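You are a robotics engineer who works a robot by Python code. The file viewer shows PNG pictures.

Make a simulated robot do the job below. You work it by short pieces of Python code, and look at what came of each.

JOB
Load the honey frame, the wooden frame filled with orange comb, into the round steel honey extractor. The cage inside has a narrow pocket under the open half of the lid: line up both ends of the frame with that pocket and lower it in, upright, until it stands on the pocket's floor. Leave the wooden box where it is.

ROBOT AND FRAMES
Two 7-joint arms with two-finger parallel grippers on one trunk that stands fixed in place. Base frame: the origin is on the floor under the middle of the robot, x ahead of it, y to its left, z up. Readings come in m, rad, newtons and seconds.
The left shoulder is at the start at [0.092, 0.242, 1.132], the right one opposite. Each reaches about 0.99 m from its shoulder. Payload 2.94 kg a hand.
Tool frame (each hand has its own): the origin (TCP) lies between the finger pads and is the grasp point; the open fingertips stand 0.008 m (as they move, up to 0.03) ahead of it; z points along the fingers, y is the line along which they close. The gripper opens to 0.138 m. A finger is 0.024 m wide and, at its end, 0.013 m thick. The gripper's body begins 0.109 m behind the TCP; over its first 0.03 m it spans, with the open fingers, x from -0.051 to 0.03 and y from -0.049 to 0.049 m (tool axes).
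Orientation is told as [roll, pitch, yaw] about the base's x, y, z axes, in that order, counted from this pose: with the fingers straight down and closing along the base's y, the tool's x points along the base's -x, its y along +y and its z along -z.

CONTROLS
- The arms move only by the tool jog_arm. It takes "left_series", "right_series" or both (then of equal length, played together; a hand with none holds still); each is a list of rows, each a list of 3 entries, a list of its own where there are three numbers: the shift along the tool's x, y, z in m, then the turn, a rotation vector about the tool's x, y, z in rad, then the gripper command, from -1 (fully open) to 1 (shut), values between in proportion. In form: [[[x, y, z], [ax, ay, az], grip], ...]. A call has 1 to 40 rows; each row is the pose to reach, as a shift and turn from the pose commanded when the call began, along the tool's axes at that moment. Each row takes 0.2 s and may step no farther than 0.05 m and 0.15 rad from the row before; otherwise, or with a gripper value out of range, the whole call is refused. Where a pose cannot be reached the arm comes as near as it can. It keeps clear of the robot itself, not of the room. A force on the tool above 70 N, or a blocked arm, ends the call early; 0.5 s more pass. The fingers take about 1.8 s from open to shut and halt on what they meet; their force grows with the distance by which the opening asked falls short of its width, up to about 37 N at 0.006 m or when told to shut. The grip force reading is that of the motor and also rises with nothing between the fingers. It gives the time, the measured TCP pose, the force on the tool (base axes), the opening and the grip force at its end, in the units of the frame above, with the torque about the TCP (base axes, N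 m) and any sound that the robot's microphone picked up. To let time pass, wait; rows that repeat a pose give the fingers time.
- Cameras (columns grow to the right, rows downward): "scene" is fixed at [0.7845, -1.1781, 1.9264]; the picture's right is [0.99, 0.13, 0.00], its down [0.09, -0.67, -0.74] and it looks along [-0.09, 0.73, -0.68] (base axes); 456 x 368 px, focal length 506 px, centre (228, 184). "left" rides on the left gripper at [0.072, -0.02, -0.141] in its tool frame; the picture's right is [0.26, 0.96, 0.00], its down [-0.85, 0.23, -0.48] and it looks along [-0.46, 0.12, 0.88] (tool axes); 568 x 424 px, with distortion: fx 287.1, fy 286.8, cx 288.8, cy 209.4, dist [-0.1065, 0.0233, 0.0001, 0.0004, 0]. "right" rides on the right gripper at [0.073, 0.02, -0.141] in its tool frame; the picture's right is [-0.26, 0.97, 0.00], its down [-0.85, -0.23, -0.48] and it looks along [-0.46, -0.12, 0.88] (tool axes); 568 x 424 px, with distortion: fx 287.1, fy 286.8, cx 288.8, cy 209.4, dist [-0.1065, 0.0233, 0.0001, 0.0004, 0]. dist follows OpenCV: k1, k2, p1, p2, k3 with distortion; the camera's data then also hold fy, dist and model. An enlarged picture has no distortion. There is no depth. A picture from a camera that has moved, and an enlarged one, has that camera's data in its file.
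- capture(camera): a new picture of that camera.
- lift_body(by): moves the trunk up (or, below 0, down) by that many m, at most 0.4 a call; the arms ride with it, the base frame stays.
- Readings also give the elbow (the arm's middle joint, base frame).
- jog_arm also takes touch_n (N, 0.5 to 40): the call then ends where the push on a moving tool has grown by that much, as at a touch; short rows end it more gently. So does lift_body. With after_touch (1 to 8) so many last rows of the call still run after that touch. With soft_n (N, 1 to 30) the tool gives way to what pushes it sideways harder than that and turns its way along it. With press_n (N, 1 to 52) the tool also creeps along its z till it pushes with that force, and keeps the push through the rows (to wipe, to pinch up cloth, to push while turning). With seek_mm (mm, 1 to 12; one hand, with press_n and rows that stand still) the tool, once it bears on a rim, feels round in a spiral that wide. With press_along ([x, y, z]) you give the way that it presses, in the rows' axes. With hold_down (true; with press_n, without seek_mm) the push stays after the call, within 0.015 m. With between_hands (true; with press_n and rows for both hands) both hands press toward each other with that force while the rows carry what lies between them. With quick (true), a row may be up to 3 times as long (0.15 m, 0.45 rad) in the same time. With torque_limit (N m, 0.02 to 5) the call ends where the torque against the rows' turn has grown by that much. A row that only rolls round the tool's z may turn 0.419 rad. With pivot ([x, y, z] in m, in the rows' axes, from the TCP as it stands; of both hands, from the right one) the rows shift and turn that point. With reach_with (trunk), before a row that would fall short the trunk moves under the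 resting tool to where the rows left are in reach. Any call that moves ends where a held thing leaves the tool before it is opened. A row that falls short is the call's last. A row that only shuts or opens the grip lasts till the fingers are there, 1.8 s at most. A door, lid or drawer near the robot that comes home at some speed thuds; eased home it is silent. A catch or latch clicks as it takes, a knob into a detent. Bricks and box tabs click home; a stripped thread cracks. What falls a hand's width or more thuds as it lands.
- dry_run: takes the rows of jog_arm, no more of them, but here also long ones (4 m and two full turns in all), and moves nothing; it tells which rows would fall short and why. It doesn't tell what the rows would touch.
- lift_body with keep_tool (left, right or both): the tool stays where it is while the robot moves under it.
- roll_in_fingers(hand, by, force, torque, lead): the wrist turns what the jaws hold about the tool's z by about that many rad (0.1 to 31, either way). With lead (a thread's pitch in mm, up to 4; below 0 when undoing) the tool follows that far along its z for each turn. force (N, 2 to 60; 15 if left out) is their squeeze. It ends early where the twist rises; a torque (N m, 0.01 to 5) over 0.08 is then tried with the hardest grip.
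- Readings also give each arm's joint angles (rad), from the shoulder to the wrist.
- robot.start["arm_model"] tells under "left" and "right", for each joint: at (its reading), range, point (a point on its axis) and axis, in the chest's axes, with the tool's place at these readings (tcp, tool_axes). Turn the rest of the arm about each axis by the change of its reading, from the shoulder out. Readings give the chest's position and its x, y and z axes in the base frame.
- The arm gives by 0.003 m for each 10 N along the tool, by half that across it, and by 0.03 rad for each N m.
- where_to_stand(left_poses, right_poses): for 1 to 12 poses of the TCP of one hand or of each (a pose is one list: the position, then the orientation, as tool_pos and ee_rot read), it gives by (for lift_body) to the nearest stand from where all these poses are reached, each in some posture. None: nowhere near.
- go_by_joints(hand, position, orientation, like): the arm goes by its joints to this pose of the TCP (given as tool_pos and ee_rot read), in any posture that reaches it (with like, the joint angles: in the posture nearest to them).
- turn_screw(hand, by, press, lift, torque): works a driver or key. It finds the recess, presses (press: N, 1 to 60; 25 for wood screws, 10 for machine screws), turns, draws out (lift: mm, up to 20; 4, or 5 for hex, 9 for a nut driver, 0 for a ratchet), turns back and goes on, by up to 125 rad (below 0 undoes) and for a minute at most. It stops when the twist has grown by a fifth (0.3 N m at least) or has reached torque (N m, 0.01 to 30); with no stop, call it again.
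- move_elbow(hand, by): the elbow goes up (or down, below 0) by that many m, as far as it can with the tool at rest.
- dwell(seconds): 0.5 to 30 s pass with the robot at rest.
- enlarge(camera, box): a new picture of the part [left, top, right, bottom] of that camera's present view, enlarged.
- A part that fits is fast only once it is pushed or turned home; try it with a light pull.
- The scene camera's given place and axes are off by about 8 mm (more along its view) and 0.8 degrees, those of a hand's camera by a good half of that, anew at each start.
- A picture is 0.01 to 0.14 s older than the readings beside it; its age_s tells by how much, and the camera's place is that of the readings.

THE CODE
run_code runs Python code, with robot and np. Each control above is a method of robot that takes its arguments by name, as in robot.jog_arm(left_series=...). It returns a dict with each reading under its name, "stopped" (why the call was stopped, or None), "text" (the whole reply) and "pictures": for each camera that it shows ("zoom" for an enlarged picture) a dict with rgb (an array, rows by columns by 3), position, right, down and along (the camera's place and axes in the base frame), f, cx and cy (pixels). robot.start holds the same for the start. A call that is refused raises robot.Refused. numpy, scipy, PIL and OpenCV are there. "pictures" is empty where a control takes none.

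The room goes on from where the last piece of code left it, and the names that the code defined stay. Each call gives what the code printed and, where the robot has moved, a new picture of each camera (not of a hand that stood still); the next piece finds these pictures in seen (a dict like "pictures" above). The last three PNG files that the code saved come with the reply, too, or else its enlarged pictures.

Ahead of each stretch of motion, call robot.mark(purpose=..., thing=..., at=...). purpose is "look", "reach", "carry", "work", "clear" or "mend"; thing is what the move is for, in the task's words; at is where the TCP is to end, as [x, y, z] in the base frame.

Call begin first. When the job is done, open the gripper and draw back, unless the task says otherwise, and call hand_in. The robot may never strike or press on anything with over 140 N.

Request:
begin()

```text
The code runs in /workdir/runs/start0.
t: 0.0
left_tool_pos: [0.606, 0.2851, 0.9914]
left_ee_rot: [0.0, 0.001, 0.0]
left_wrist_force: [-0.1, 1.0, -0.1]
left_wrist_torque: [0.0, -0.01, -0.04]
left_finger_gap: 0.1378
left_finger_force: 0.1
left_joint angles: [1.646, 1.257, -1.267, 1.489, -1.372, 1.663, -2.536]
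left_elbow: [0.345, 0.5091, 1.2103]
right_tool_pos: [0.5485, -0.2126, 1.026]
right_ee_rot: [0.003, 0.001, -0.003]
right_wrist_force: [-0.6, 0.1, -0.4]
right_wrist_torque: [0.03, 0.0, -0.02]
right_finger_gap: 0.138
right_finger_force: 0.0
right_joint angles: [1.623, 1.189, -1.077, 1.676, -1.365, 1.784, -2.26]
right_elbow: [0.361, -0.4962, 1.2046]
trunk travel left (down, up): [-0.286, 0.448]
chest position: [0.0484, -0.0009, 1.114]
chest axes: [[0.991, 0.0, -0.1336], [0.0, 1.0, 0.0], [0.1336, 0.0, 0.991]]
at 0 s; pictures: scene, right, left
```

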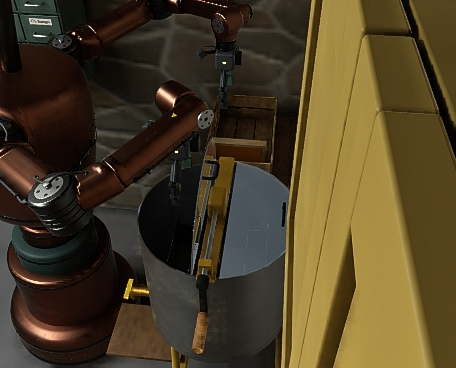

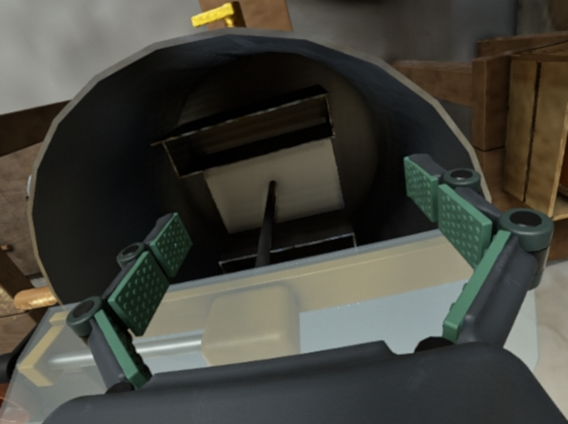

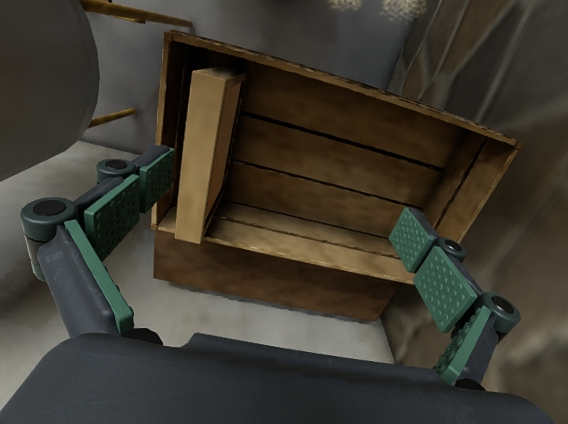

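```python
import json
from PIL import Image
S=robot.start
print(S.keys())
for k,p in S['pictures'].items():
    print(k,{a:(np.round(b,4).tolist() if a!='rgb' and not isinstance(b,str) else (b if a!='rgb' else None)) for a,b in p.items()})
print(S['arm_model'])
def zoom(cam,box,name):
    r=robot.enlarge(camera=cam,box=box); p=r['pictures']['zoom']
    Image.fromarray(p['rgb']).save(name); print(name,p['rgb'].shape,{a:np.round(b,4).tolist() for a,b in p.items() if a!='rgb' and not isinstance(b,str)})
    return p
z1=zoom('scene',[130,80,310,290],'z1.png')
z2=zoom('right',[130,60,380,280],'z2.png')
z3=zoom('left',[130,20,330,290],'z3.png')
```

```text
dict_keys(['stopped', 'text', 't', 'left_tool_pos', 'left_ee_rot', 'left_wrist_force', 'left_wrist_torque', 'left_finger_gap', 'left_finger_force', 'left_joint angles', 'left_elbow', 'right_tool_pos', 'right_ee_rot', 'right_wrist_force', 'right_wrist_torque', 'right_finger_gap', 'right_finger_force', 'right_joint angles', 'right_elbow', 'trunk travel left (down, up)', 'chest position', 'chest axes', 'pictures', 'arm_model'])
scene {'position': [0.7845, -1.1781, 1.9264], 'right': [0.9919, 0.1271, 0.0], 'down': [0.0858, -0.6698, -0.7376], 'along': [-0.0938, 0.7316, -0.6753], 'f': 505.5, 'cx': 228.0, 'cy': 184.0, 'age_s': 0.043, 'rgb': None}
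right {'position': [0.4785, -0.1919, 1.1667], 'right': [0.2637, 0.9646, 0.0014], 'down': [0.8491, -0.2328, 0.4741], 'along': [0.4577, -0.1239, -0.8805], 'f': 287.1, 'cx': 288.8, 'cy': 209.4, 'fy': 286.8, 'dist': [-0.1065, 0.0233, 0.0001, 0.0004, 0.0], 'model': 'radial', 'age_s': 0.043, 'rgb': None}
left {'position': [0.5345, 0.2672, 1.1325], 'right': [-0.2624, 0.965, -0.001], 'down': [0.8487, 0.2312, 0.4758], 'along': [0.4593, 0.124, -0.8796], 'f': 287.1, 'cx': 288.8, 'cy': 209.4, 'fy': 286.8, 'dist': [-0.1065, 0.0233, 0.0001, 0.0004, 0.0], 'model': 'radial', 'age_s': 0.028, 'rgb': None}
{'left': {'at': [1.6455, 1.25664, -1.26711, 1.48946, -1.37183, 1.6626, -2.53596], 'range': [[-1.15192, 2.96706], [-0.40143, 2.56563], [-2.56563, 2.56563], [0.03491, 2.51327], [-2.86234, 2.86234], [-2.00713, 2.00713], [-3.00197, 3.00197]], 'point': [[0.0195, 0.1749, 0.0001], [0.0413, 0.2419, 0.0226], [0.1058, 0.3282, 0.0543], [0.2803, 0.5095, 0.1341], [0.385, 0.4727, 0.1648], [0.5359, 0.2858, 0.207], [0.5433, 0.2858, 0.1525]], 'axis': [[0.0001, -0.9553, -0.2956], [-0.075, -0.2947, 0.9526], [-0.5745, -0.7681, -0.2829], [0.3154, 0.1112, -0.9424], [-0.7994, 0.5662, -0.2007], [0.5636, 0.8226, 0.0759], [-0.1339, 0.0003, 0.991]], 'slides': [False, False, False, False, False, False, False], 'tcp': [0.5703, 0.2857, -0.0477], 'tool_axes': [[-0.991, -0.0008, -0.1339], [-0.0008, 1.0, -0.0004], [0.1339, -0.0003, -0.991]]}, 'right': {'at': [1.62246, 1.18892, -1.07704, 1.67517, -1.36572, 1.78355, -2.26003], 'range': [[-1.15192, 2.96706], [-0.40143, 2.56563], [-2.56563, 2.56563], [0.03491, 2.51327], [-2.86234, 2.86234], [-2.00713, 2.00713], [-3.00197, 3.00197]], 'point': [[0.0195, -0.175, 0.0001], [0.0413, -0.2421, 0.0221], [0.112, -0.3244, 0.0513], [0.2978, -0.4947, 0.1299], [0.385, -0.4322, 0.1716], [0.4733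, -0.2135, 0.2339], [0.4806, -0.2134, 0.1794]], 'axis': [[-0.0001, -0.9554, 0.2955], [0.0521, -0.2951, -0.9541], [0.6294, -0.7321, 0.2608], [-0.4134, -0.0312, 0.91], [0.5889, 0.7531, 0.2933], [-0.7642, 0.637, -0.1015], [0.1329, 0.0016, -0.9911]], 'slides': [False, False, False, False, False, False, False], 'tcp': [0.5075, -0.2131, -0.0208], 'tool_axes': [[-0.9911, 0.0013, -0.1329], [0.0011, 1.0, 0.0017], [0.1329, 0.0016, -0.9911]]}}
z1.png (368, 456, 3) {'position': [0.7845, -1.1781, 1.9264], 'right': [0.9919, 0.1271, 0.0], 'down': [0.0858, -0.6698, -0.7376], 'along': [-0.0938, 0.7316, -0.6753], 'f': 885.9, 'cx': 242.0, 'cy': 182.2, 'age_s': 0.043}
z2.png (421, 568, 3) {'position': [0.4785, -0.1919, 1.1667], 'right': [0.2637, 0.9646, 0.0014], 'down': [0.8491, -0.2328, 0.4741], 'along': [0.4577, -0.1239, -0.8805], 'f': 519.5, 'cx': 351.1, 'cy': 288.0, 'age_s': 0.043}
z3.png (421, 568, 3) {'position': [0.5345, 0.2672, 1.1325], 'right': [-0.2624, 0.965, -0.001], 'down': [0.8487, 0.2312, 0.4758], 'along': [0.4593, 0.124, -0.8796], 'f': 418.0, 'cx': 377.6, 'cy': 298.6, 'age_s': 0.028}
at 0 s; pictures: z1.png, z2.png, z3.png
```

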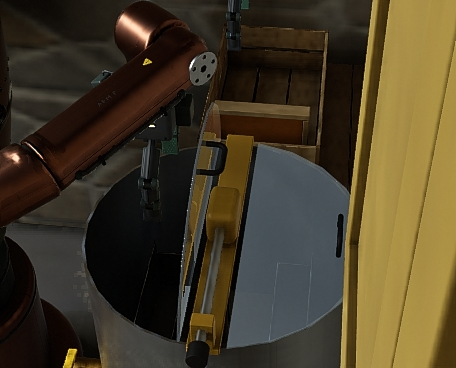

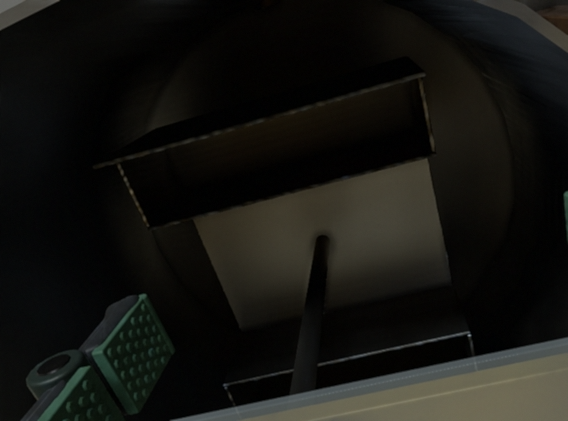

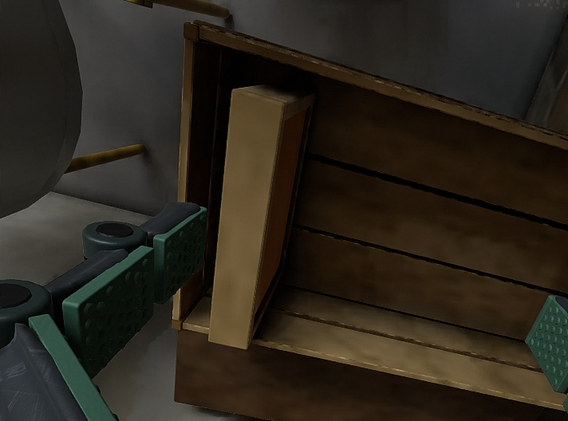

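```python
import cv2
def up(p,name,s=2,gamma=1.0):
    a=(255*(p['rgb']/255.)**gamma).astype(np.uint8)
    Image.fromarray(cv2.resize(a,None,fx=s,fy=s,interpolation=cv2.INTER_CUBIC)).save(name)
def zoom(cam,box,name,s=2,gamma=1.0):
    r=robot.enlarge(camera=cam,box=box); p=r['pictures']['zoom']
    up(p,name,s,gamma); print(name,p['rgb'].shape,{a:np.round(p[a],4).tolist() for a in ('f','cx','cy')})
    return p
sa=zoom('scene',[200,90,290,180],'sa.png',2,0.7)
sb=zoom('scene',[135,170,235,290],'sb.png',2,0.45)
sc=zoom('scene',[130,130,310,310],'sc.png',2,0.6)
```

```text
sa.png (368, 456, 3) {'f': 2067.1, 'cx': 158.5, 'cy': 384.4}
sb.png (368, 456, 3) {'f': 1550.3, 'cx': 359.9, 'cy': 42.9}
sc.png (368, 456, 3) {'f': 1033.5, 'cx': 244.4, 'cy': 110.4}
at 0 s; pictures: sa.png, sb.png, sc.png
```

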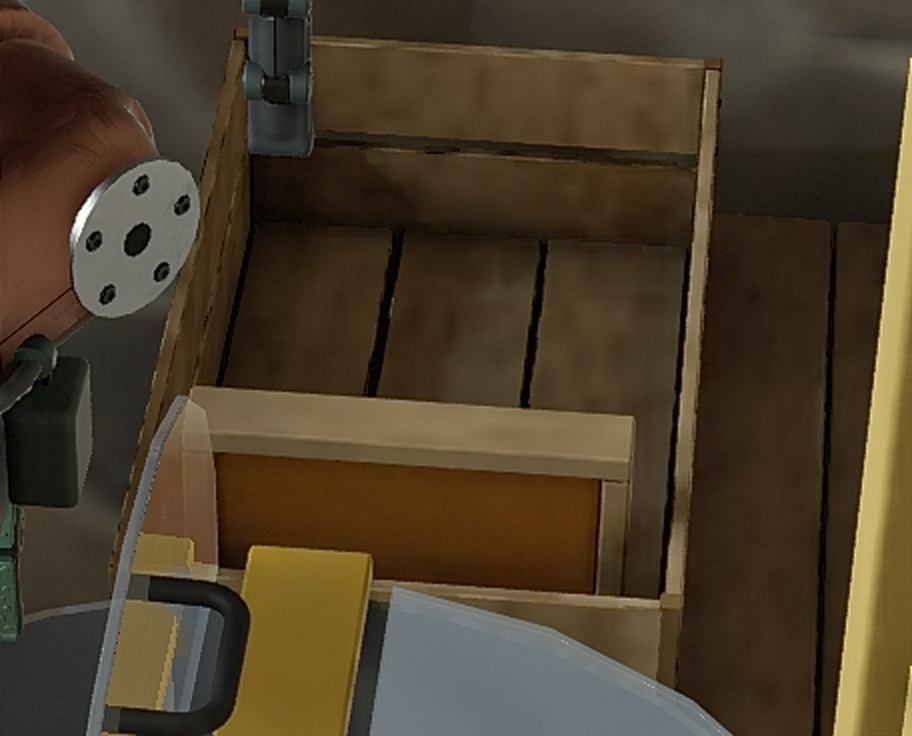

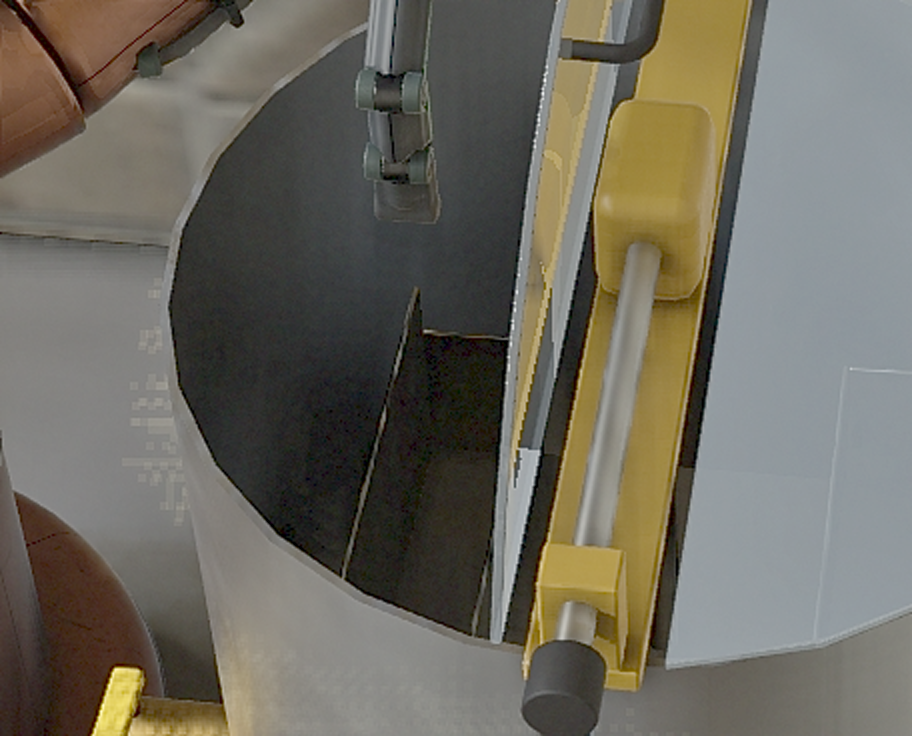

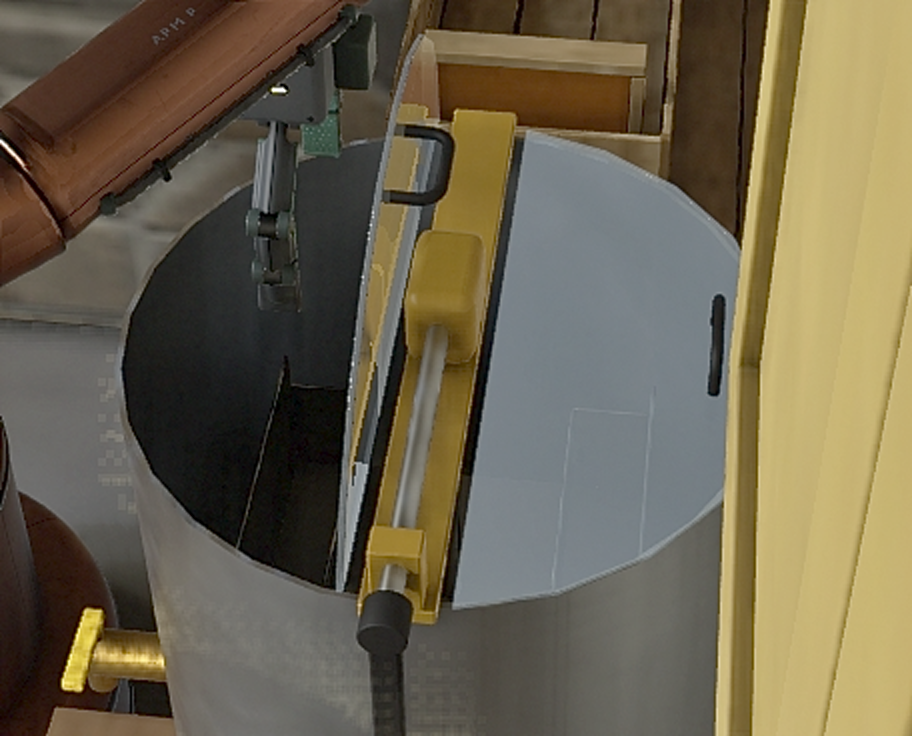

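```python
ra=zoom('right',[140,80,350,200],'ra.png',2,0.5)
la=zoom('left',[160,55,260,255],'la.png',2,0.6)
rb=zoom('right',[0,0,568,424],'rb.png',2,0.6)
```

```text
ra.png (421, 568, 3) {'f': 742.9, 'cx': 405.4, 'cy': 399.2}
la.png (421, 568, 3) {'f': 576.5, 'cx': 449.4, 'cy': 327.2}
rb.png (421, 568, 3) {'f': 250.4, 'cx': 288.0, 'cy': 208.0}
at 0 s; pictures: ra.png, la.png, rb.png
```

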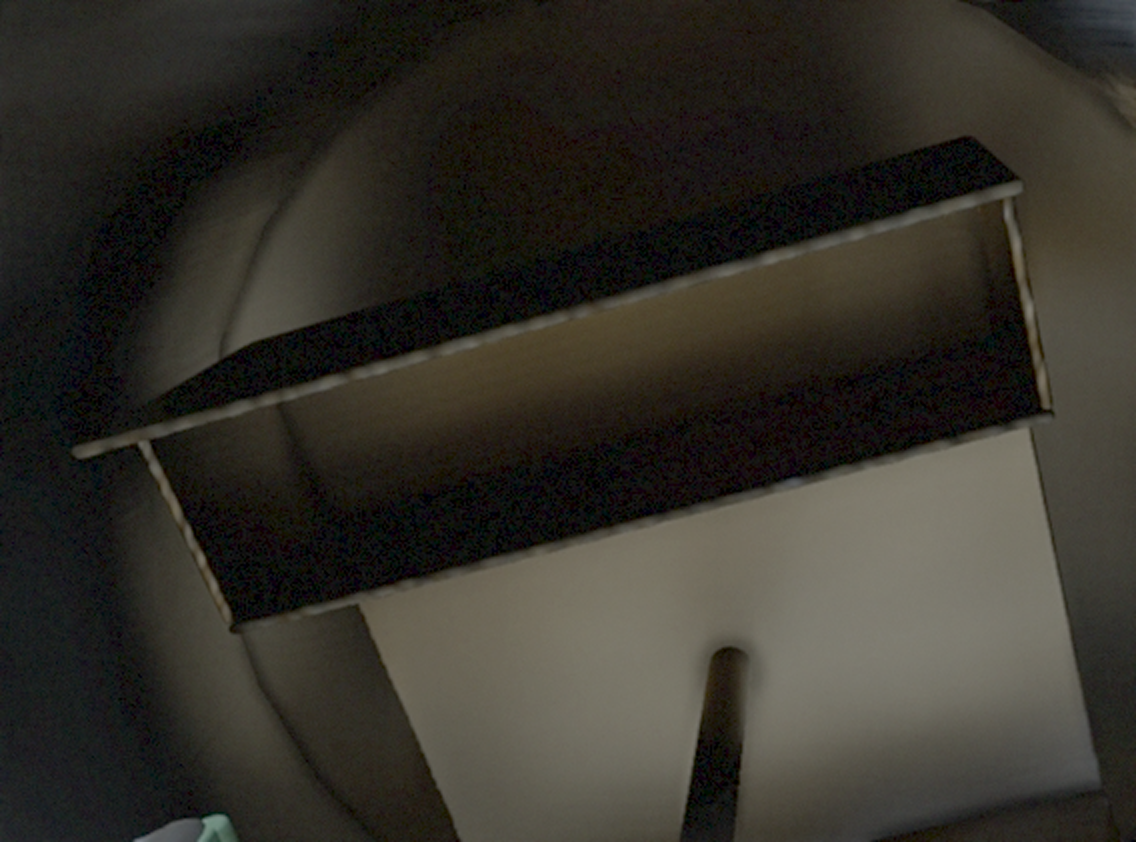

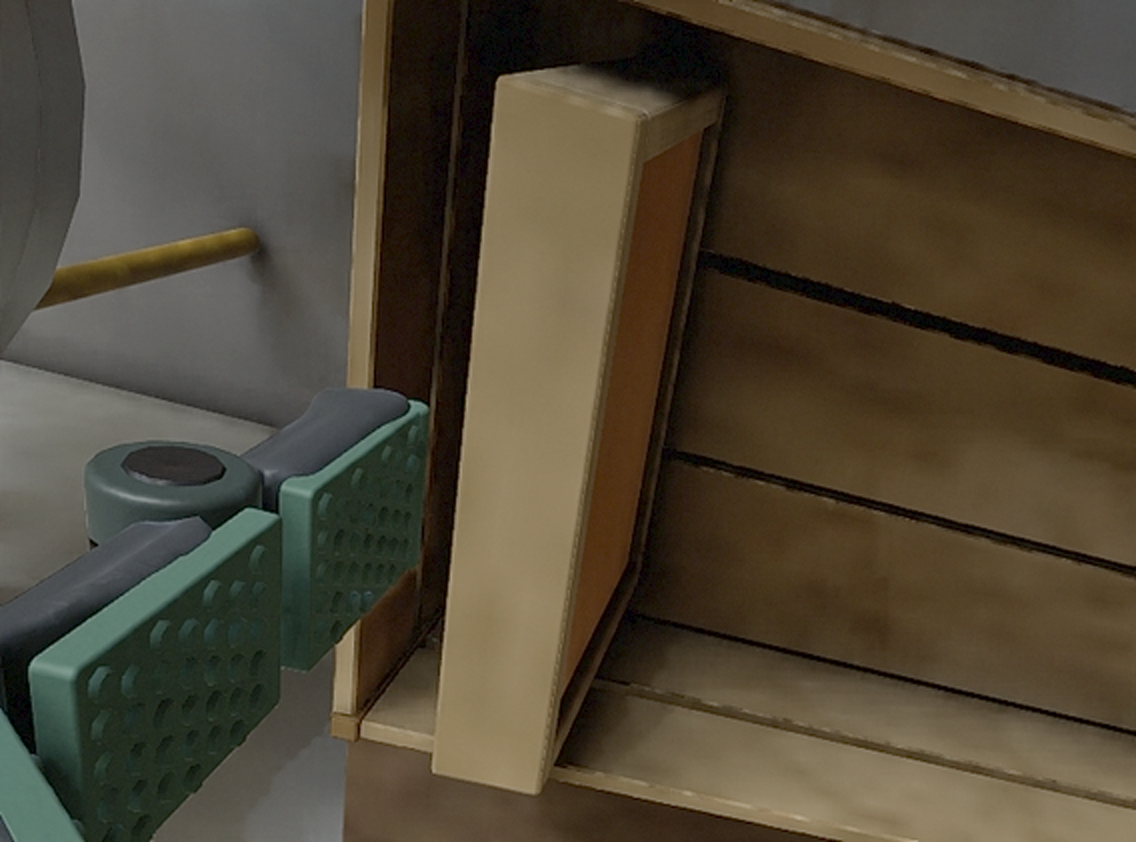

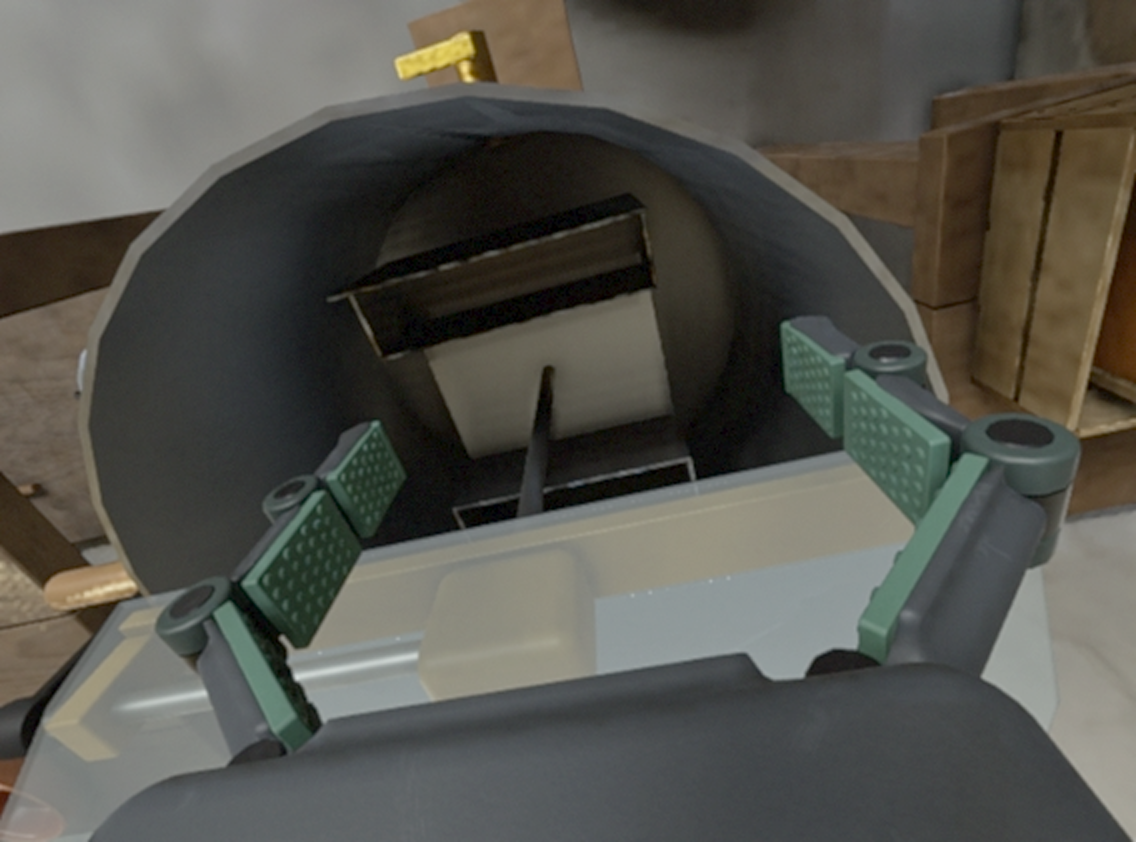

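```python
def ray(p,uv,s=2):
    u=(uv[0]+0.5)/s-0.5; v=(uv[1]+0.5)/s-0.5
    if 'dist' in p and p.get('dist') is not None:
        K=np.array([[p['f'],0,p['cx']],[0,p['fy'],p['cy']],[0,0,1.]])
        x,y=cv2.undistortPoints(np.array([[[u,v]]],float),K,np.array(p['dist']))[0,0]
    else: x=(u-p['cx'])/p['f']; y=(v-p['cy'])/p['f']
    d=x*np.array(p['right'])+y*np.array(p['down'])+np.array(p['along'])
    return np.array(p['position']),d/np.linalg.norm(d)
def tri(*rs):
    A=np.zeros((3,3));b=np.zeros(3)
    for o,d in rs:
        M=np.eye(3)-np.outer(d,d);A+=M;b+=M@o
    X=np.linalg.solve(A,b)
    return X.round(4),[round(float(np.linalg.norm(np.cross(X-o,d))),4) for o,d in rs]
def onz(r,z,ax=2):
    o,d=r; return (o+d*(z-o[ax])/d[ax]).round(4)
def proj(p,X,s=2):
    d=np.array(X)-np.array(p['position']); x=d@np.array(p['right'])/(d@np.array(p['along'])); y=d@np.array(p['down'])/(d@np.array(p['along']))
    if p.get('dist') is not None:
        k=p['dist'];r2=x*x+y*y;m=1+k[0]*r2+k[1]*r2*r2;x*=m;y*=m
    return np.array([(p['cx']+p['f']*x+.5)*s-.5,(p['cy']+p['f']*y+.5)*s-.5])
print('frame')
print(tri(ray(sa,(192,386)),ray(la,(641,115))))
print(tri(ray(sa,(634,417)),ray(la,(541,794))))
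print(tri(ray(sa,(632,460)),ray(la,(433,772))))
print('box corner', tri(ray(sa,(672,600)),ray(la,(345,725))))
print('pocket')
print(tri(ray(sb,(417,288)),ray(ra,(1021,187))))
print(tri(ray(sb,(423,331)),ray(ra,(1007,190))))
print('far pocket',tri(ray(sc,(572,409)),ray(rb,(690,458))))
print('tap',tri(ray(sc,(72,685)),ray(rb,(400,67))),tri(ray(sc,(95,612)),ray(rb,(468,42))))
```

```text
frame
(array([0.5583, 0.2158, 0.8569]), [0.0065, 0.0065])
(array([0.7435, 0.2168, 0.8597]), [0.0039, 0.0039])
(array([0.7445, 0.1866, 0.8598]), [0.0034, 0.0034])
box corner (array([0.7659, 0.1464, 0.819 ]), [0.0031, 0.0031])
pocket
(array([ 0.5145, -0.1631,  0.8448]), [0.0082, 0.0082])
(array([ 0.5169, -0.1639,  0.8162]), [0.0095, 0.0095])
far pocket (array([ 0.7181, -0.1635,  0.8174]), [0.0046, 0.0046])
tap (array([ 0.3709, -0.3254,  0.6363]), [0.0078, 0.0078]) (array([ 0.371, -0.261,  0.64 ]), [0.0075, 0.0075])
at 0 s; pictures: none, as the robot has not moved
```

```python
from scipy.spatial.transform import Rotation as Rot
R0=np.diag([-1.,1,-1])
def Rof(rpy): return Rot.from_euler('xyz',rpy).as_matrix()@R0
def tipc(pos,rpy):
    R=Rof(rpy);return [np.array(pos)+R@np.array([x,y,0.008]) for y in (-0.082,-0.069,0.069,0.082) for x in (-0.012,0.012)]
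def draw(p,pts,name,s=2,gamma=0.6,lines=()):
    a=(255*(p['rgb']/255.)**gamma).astype(np.uint8); a=cv2.resize(a,None,fx=s,fy=s,interpolation=cv2.INTER_CUBIC)
    for X in pts:
        u=proj(p,X,s); cv2.circle(a,(int(round(u[0])),int(round(u[1]))),2,(255,0,0),-1)
    for A,B in lines:
        ps=np.array([proj(p,np.array(A)*(1-t)+np.array(B)*t,s) for t in np.linspace(0,1,12)])
        cv2.polylines(a,[np.round(ps*16).astype(np.int32)],False,(0,255,255),1,cv2.LINE_AA,4)
    Image.fromarray(a).save(name)
sl=zoom('scene',[195,60,255,120],'t.png')
sr=zoom('scene',[145,150,205,210],'t.png')
draw(sl,tipc(S['left_tool_pos'],S['left_ee_rot']),'a.png')
draw(sr,tipc(S['right_tool_pos'],S['right_ee_rot']),'b.png')
draw(rb,tipc(S['right_tool_pos'],S['right_ee_rot']),'c.png')
```

```text
t.png (368, 456, 3) {'f': 3100.6, 'cx': 246.4, 'cy': 760.5}
t.png (368, 456, 3) {'f': 3100.6, 'cx': 553.1, 'cy': 208.5}
at 0 s; pictures: a.png, b.png, c.png
```

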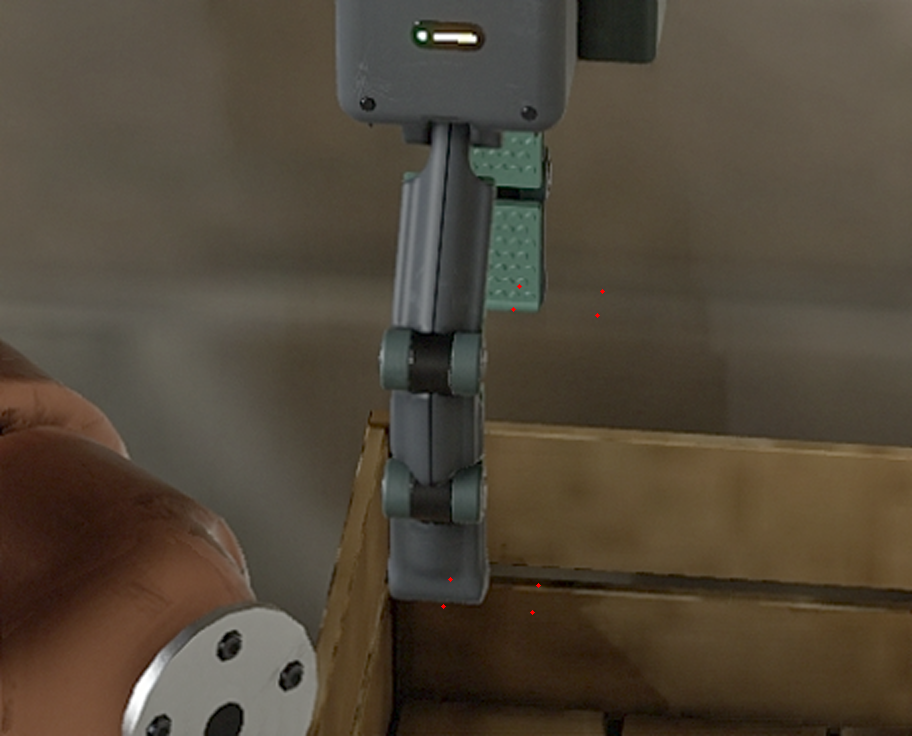

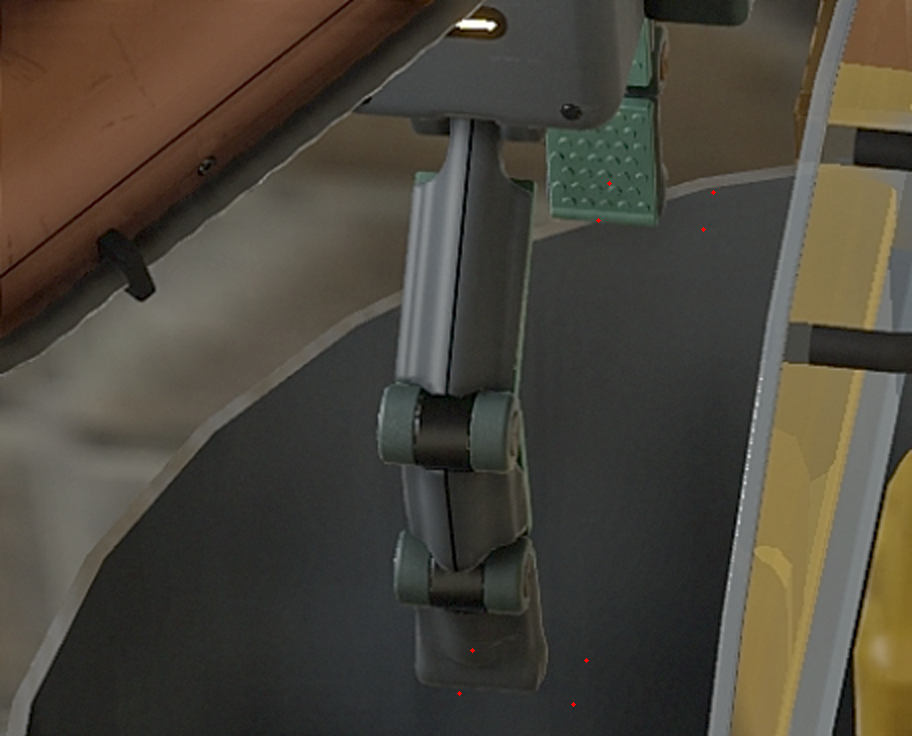

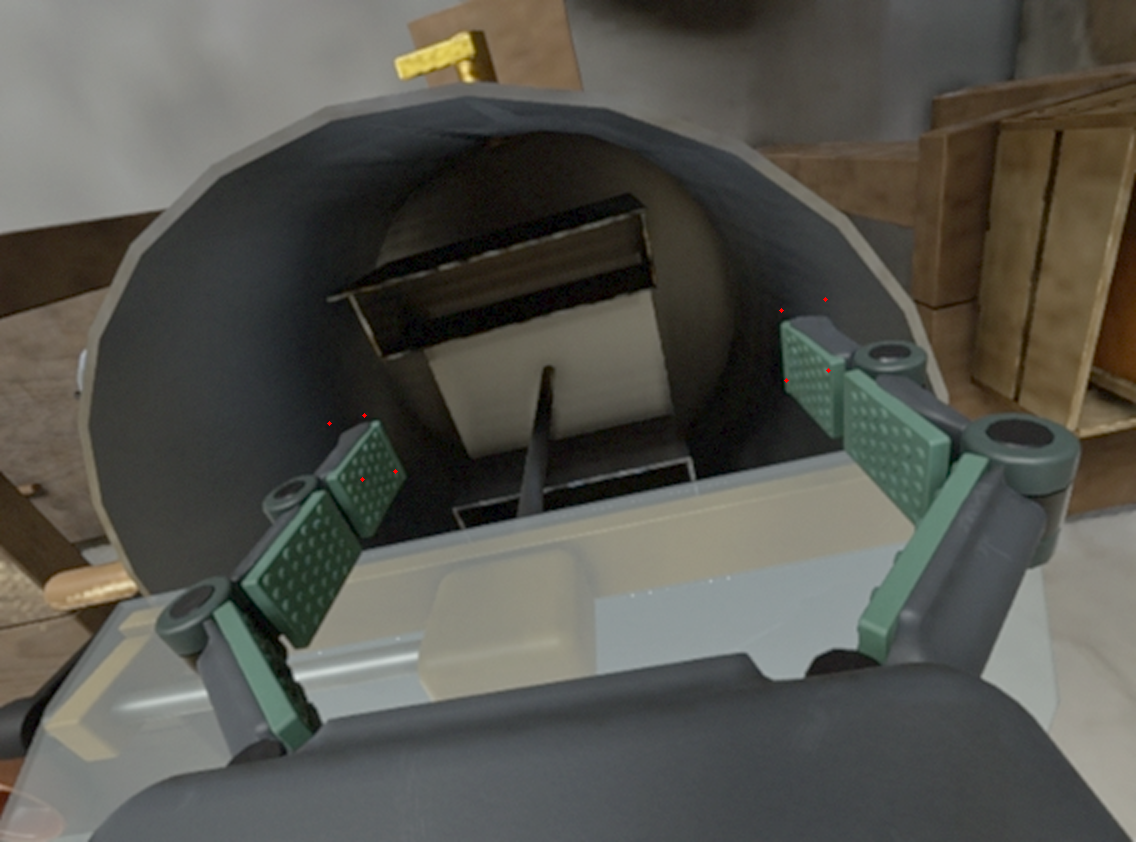

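```python
r1=zoom('right',[150,195,220,265],'t.png'); r2=zoom('right',[385,135,455,205],'t.png')
l1=zoom('left',[125,130,195,200],'t.png'); l2=zoom('left',[375,195,445,265],'t.png')
draw(r1,tipc(S['right_tool_pos'],S['right_ee_rot']),'a.png',s=1);draw(r2,tipc(S['right_tool_pos'],S['right_ee_rot']),'b.png',s=1)
draw(l1,tipc(S['left_tool_pos'],S['left_ee_rot']),'c.png',s=1);draw(l2,tipc(S['left_tool_pos'],S['left_ee_rot']),'d.png',s=1)
im=[np.array(Image.open(n+'.png')) for n in 'abcd']
import os
for n in 'abcdt': os.remove(n+'.png')
Image.fromarray(np.vstack([np.hstack(im[:2]),np.hstack(im[2:])])).save('m.png')
lb=zoom('left',[0,0,568,424],'lb.png',2,0.6)
sd=zoom('scene',[180,135,250,225],'sd.png',2,0.6)
```

```text
t.png (421, 568, 3) {'f': 1675.4, 'cx': 903.3, 'cy': 86.5}
t.png (421, 568, 3) {'f': 1650.0, 'cx': -494.0, 'cy': 446.7}
t.png (421, 568, 3) {'f': 1645.8, 'cx': 1046.6, 'cy': 475.9}
t.png (421, 568, 3) {'f': 1669.0, 'cx': -439.3, 'cy': 86.2}
lb.png (421, 568, 3) {'f': 250.4, 'cx': 288.0, 'cy': 208.0}
sd.png (368, 456, 3) {'f': 2067.1, 'cx': 281.2, 'cy': 200.4}
at 0 s; pictures: m.png, lb.png, sd.png
```

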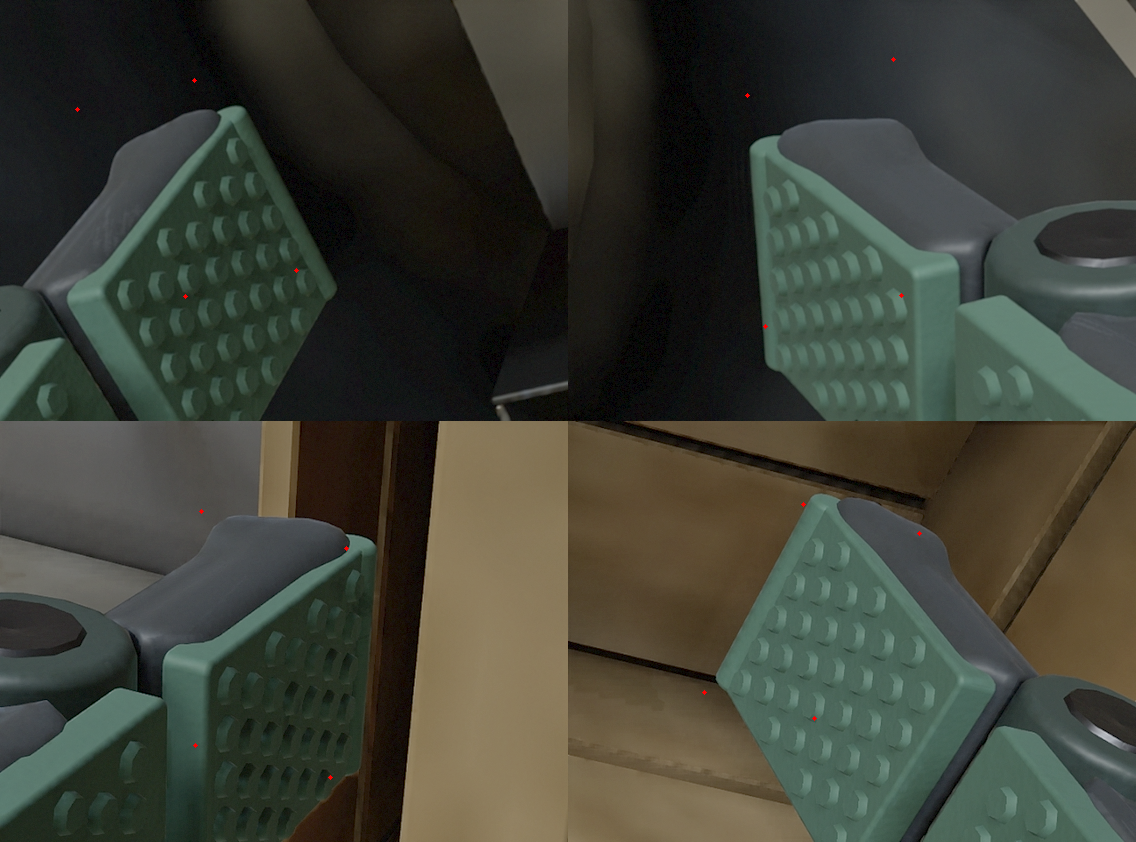

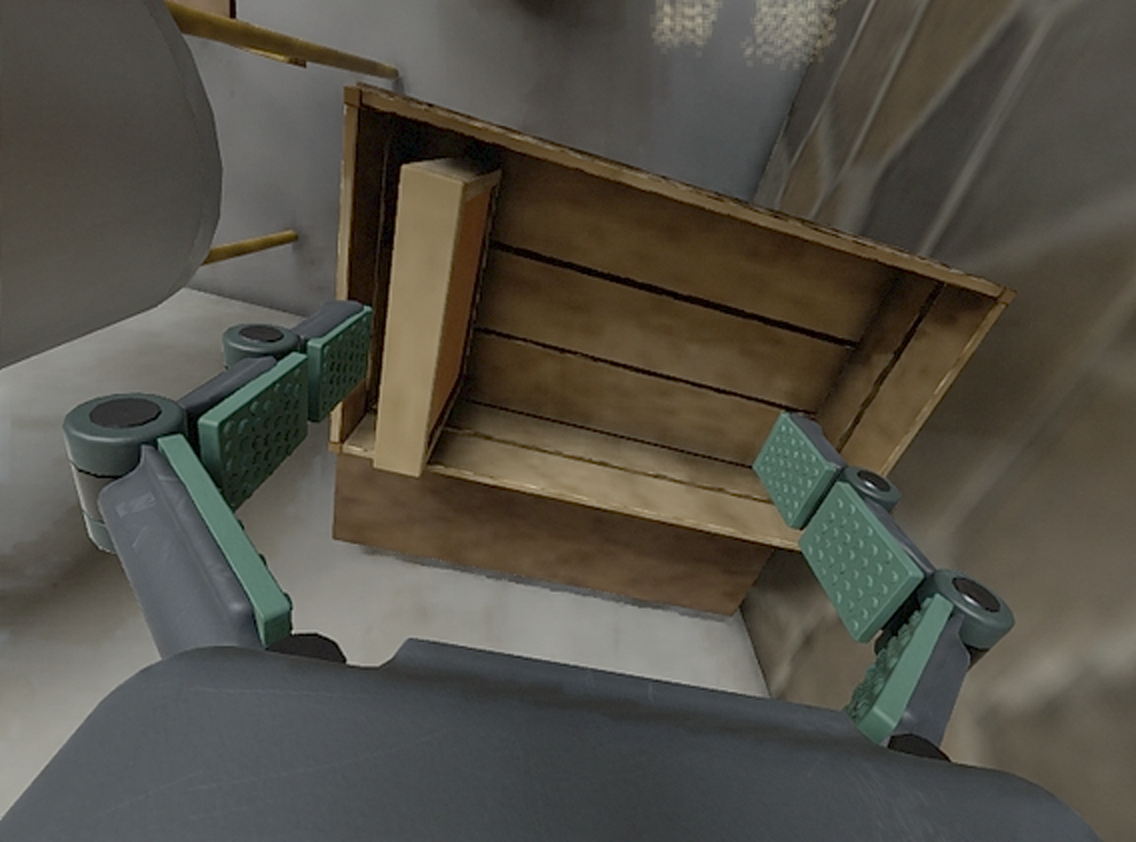

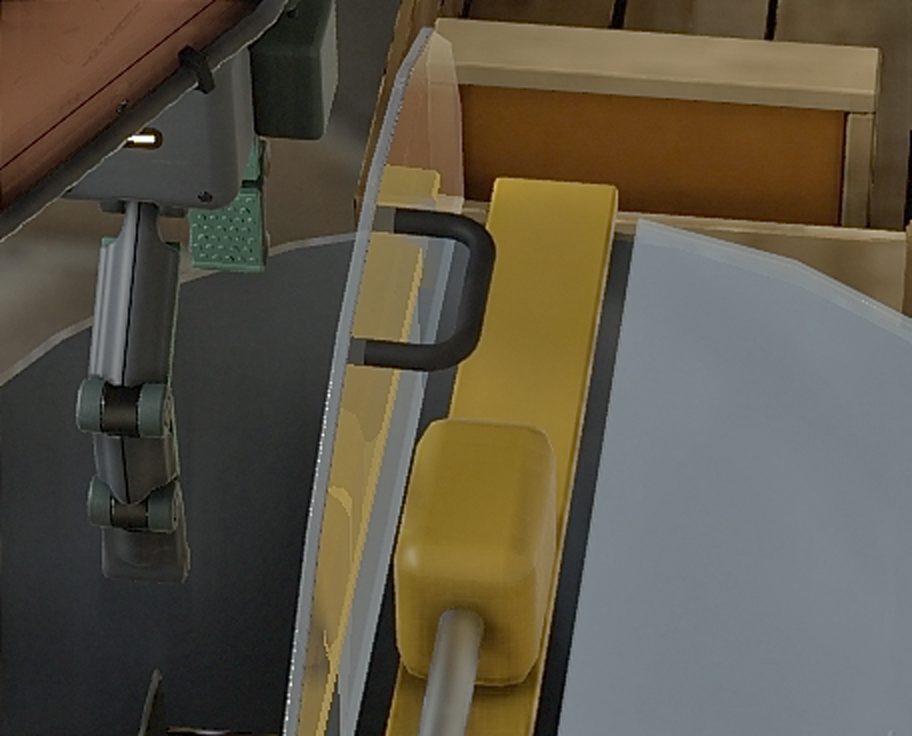

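```python
rc=zoom('right',[145,120,225,190],'rc.png',2,0.45)
rd=zoom('right',[285,78,355,150],'rd.png',2,0.45)
re_=zoom('right',[205,165,370,285],'re.png',2,0.5)
```

```text
rc.png (421, 568, 3) {'f': 1647.9, 'cx': 897.1, 'cy': 533.4}
rd.png (421, 568, 3) {'f': 1599.3, 'cx': 105.0, 'cy': 753.9}
re.png (421, 568, 3) {'f': 972.2, 'cx': 288.6, 'cy': 156.3}
at 0 s; pictures: rc.png, rd.png, re.png
```

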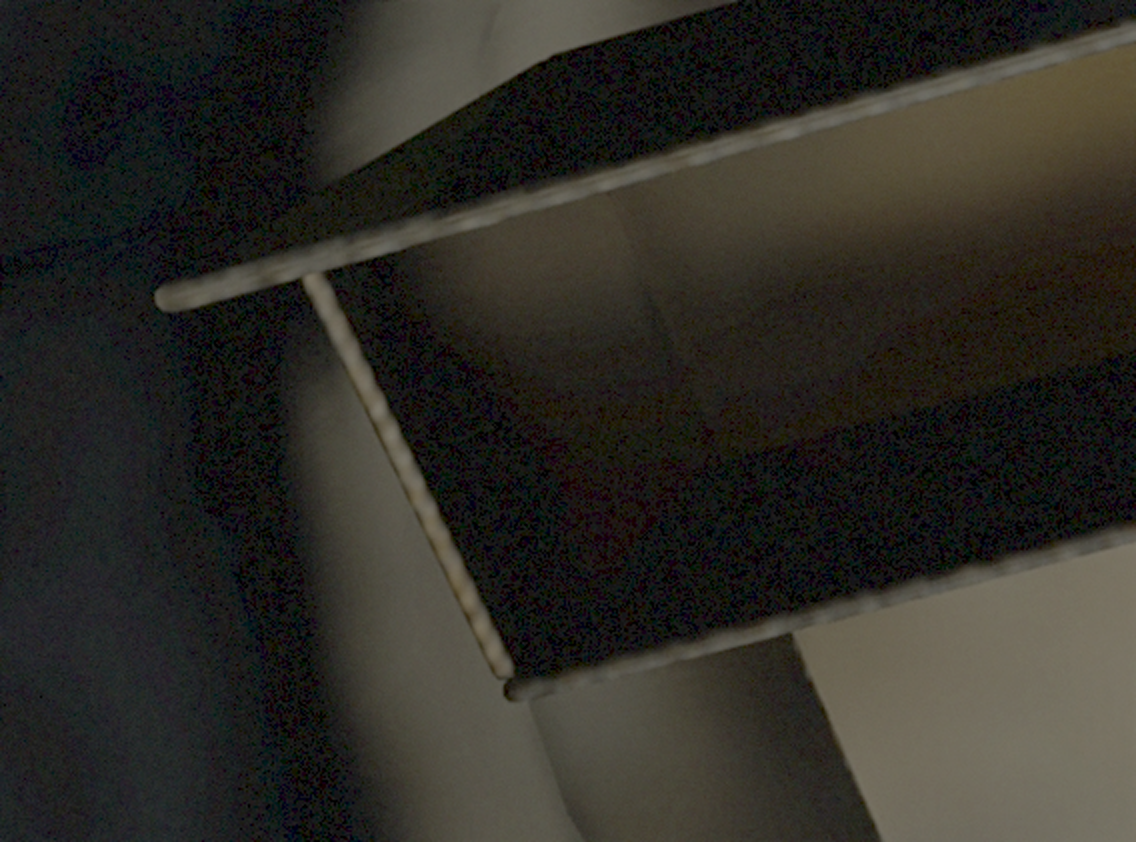

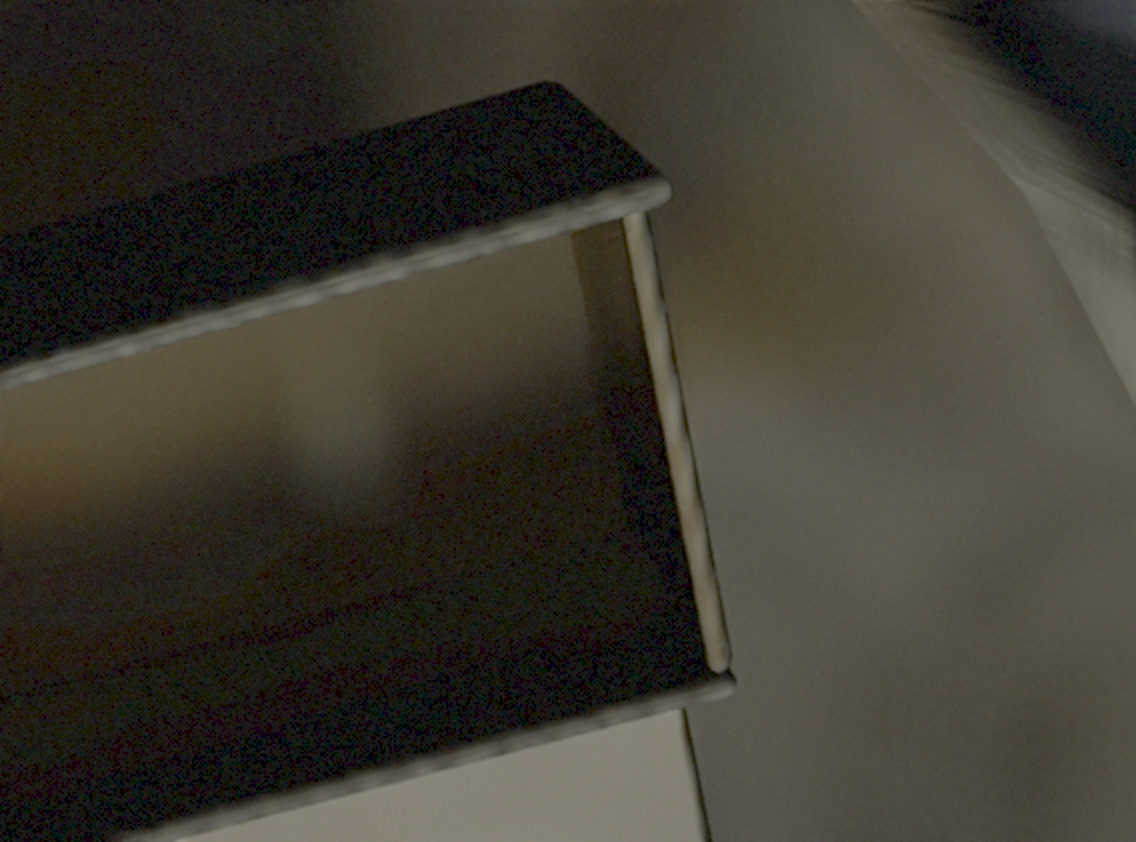

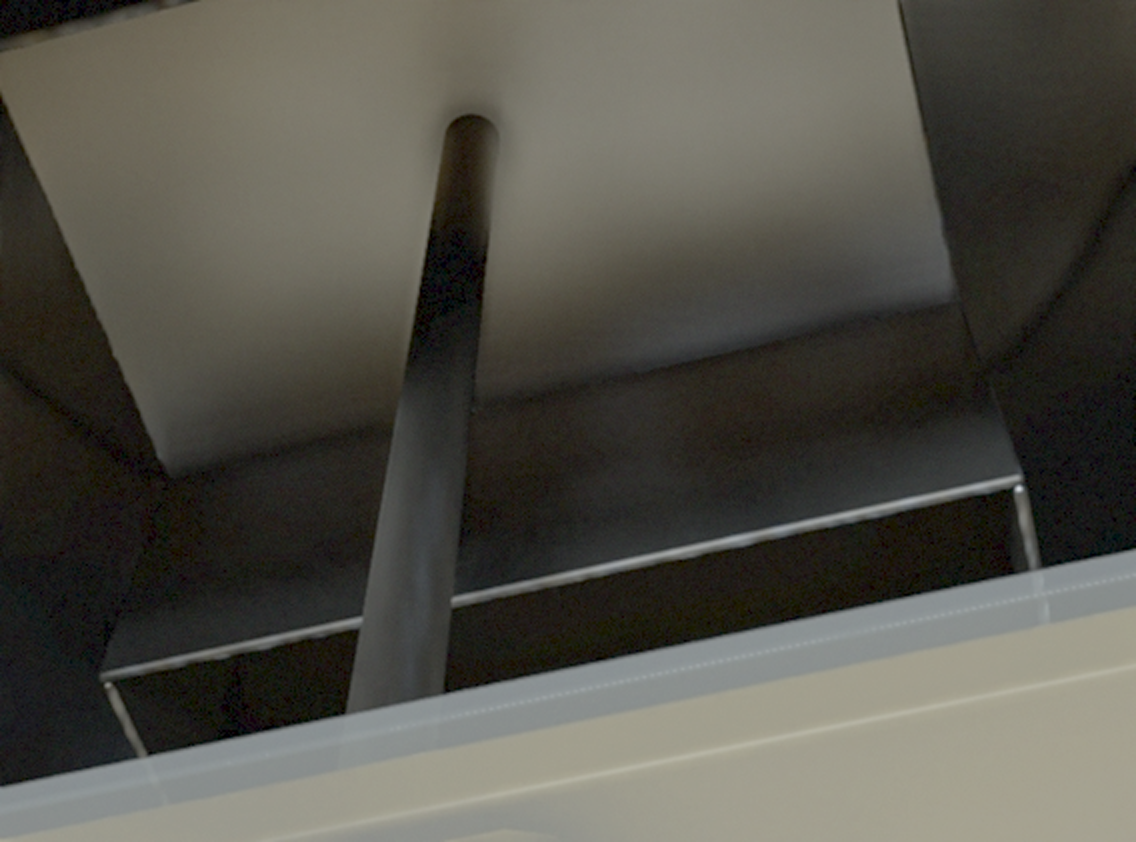

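```python
se=zoom('scene',[215,210,295,285],'se.png',2,1.0)
sf=zoom('scene',[150,205,220,280],'sf.png',2,0.45)
sg=zoom('scene',[0,0,456,368],'sg.png',2,0.7)
```

```text
se.png (368, 456, 3) {'f': 2480.5, 'cx': 95.5, 'cy': -127.6}
sf.png (368, 456, 3) {'f': 2480.5, 'cx': 439.0, 'cy': -103.0}
sg.png (368, 456, 3) {'f': 505.5, 'cx': 228.0, 'cy': 184.0}
at 0 s; pictures: se.png, sf.png, sg.png
```

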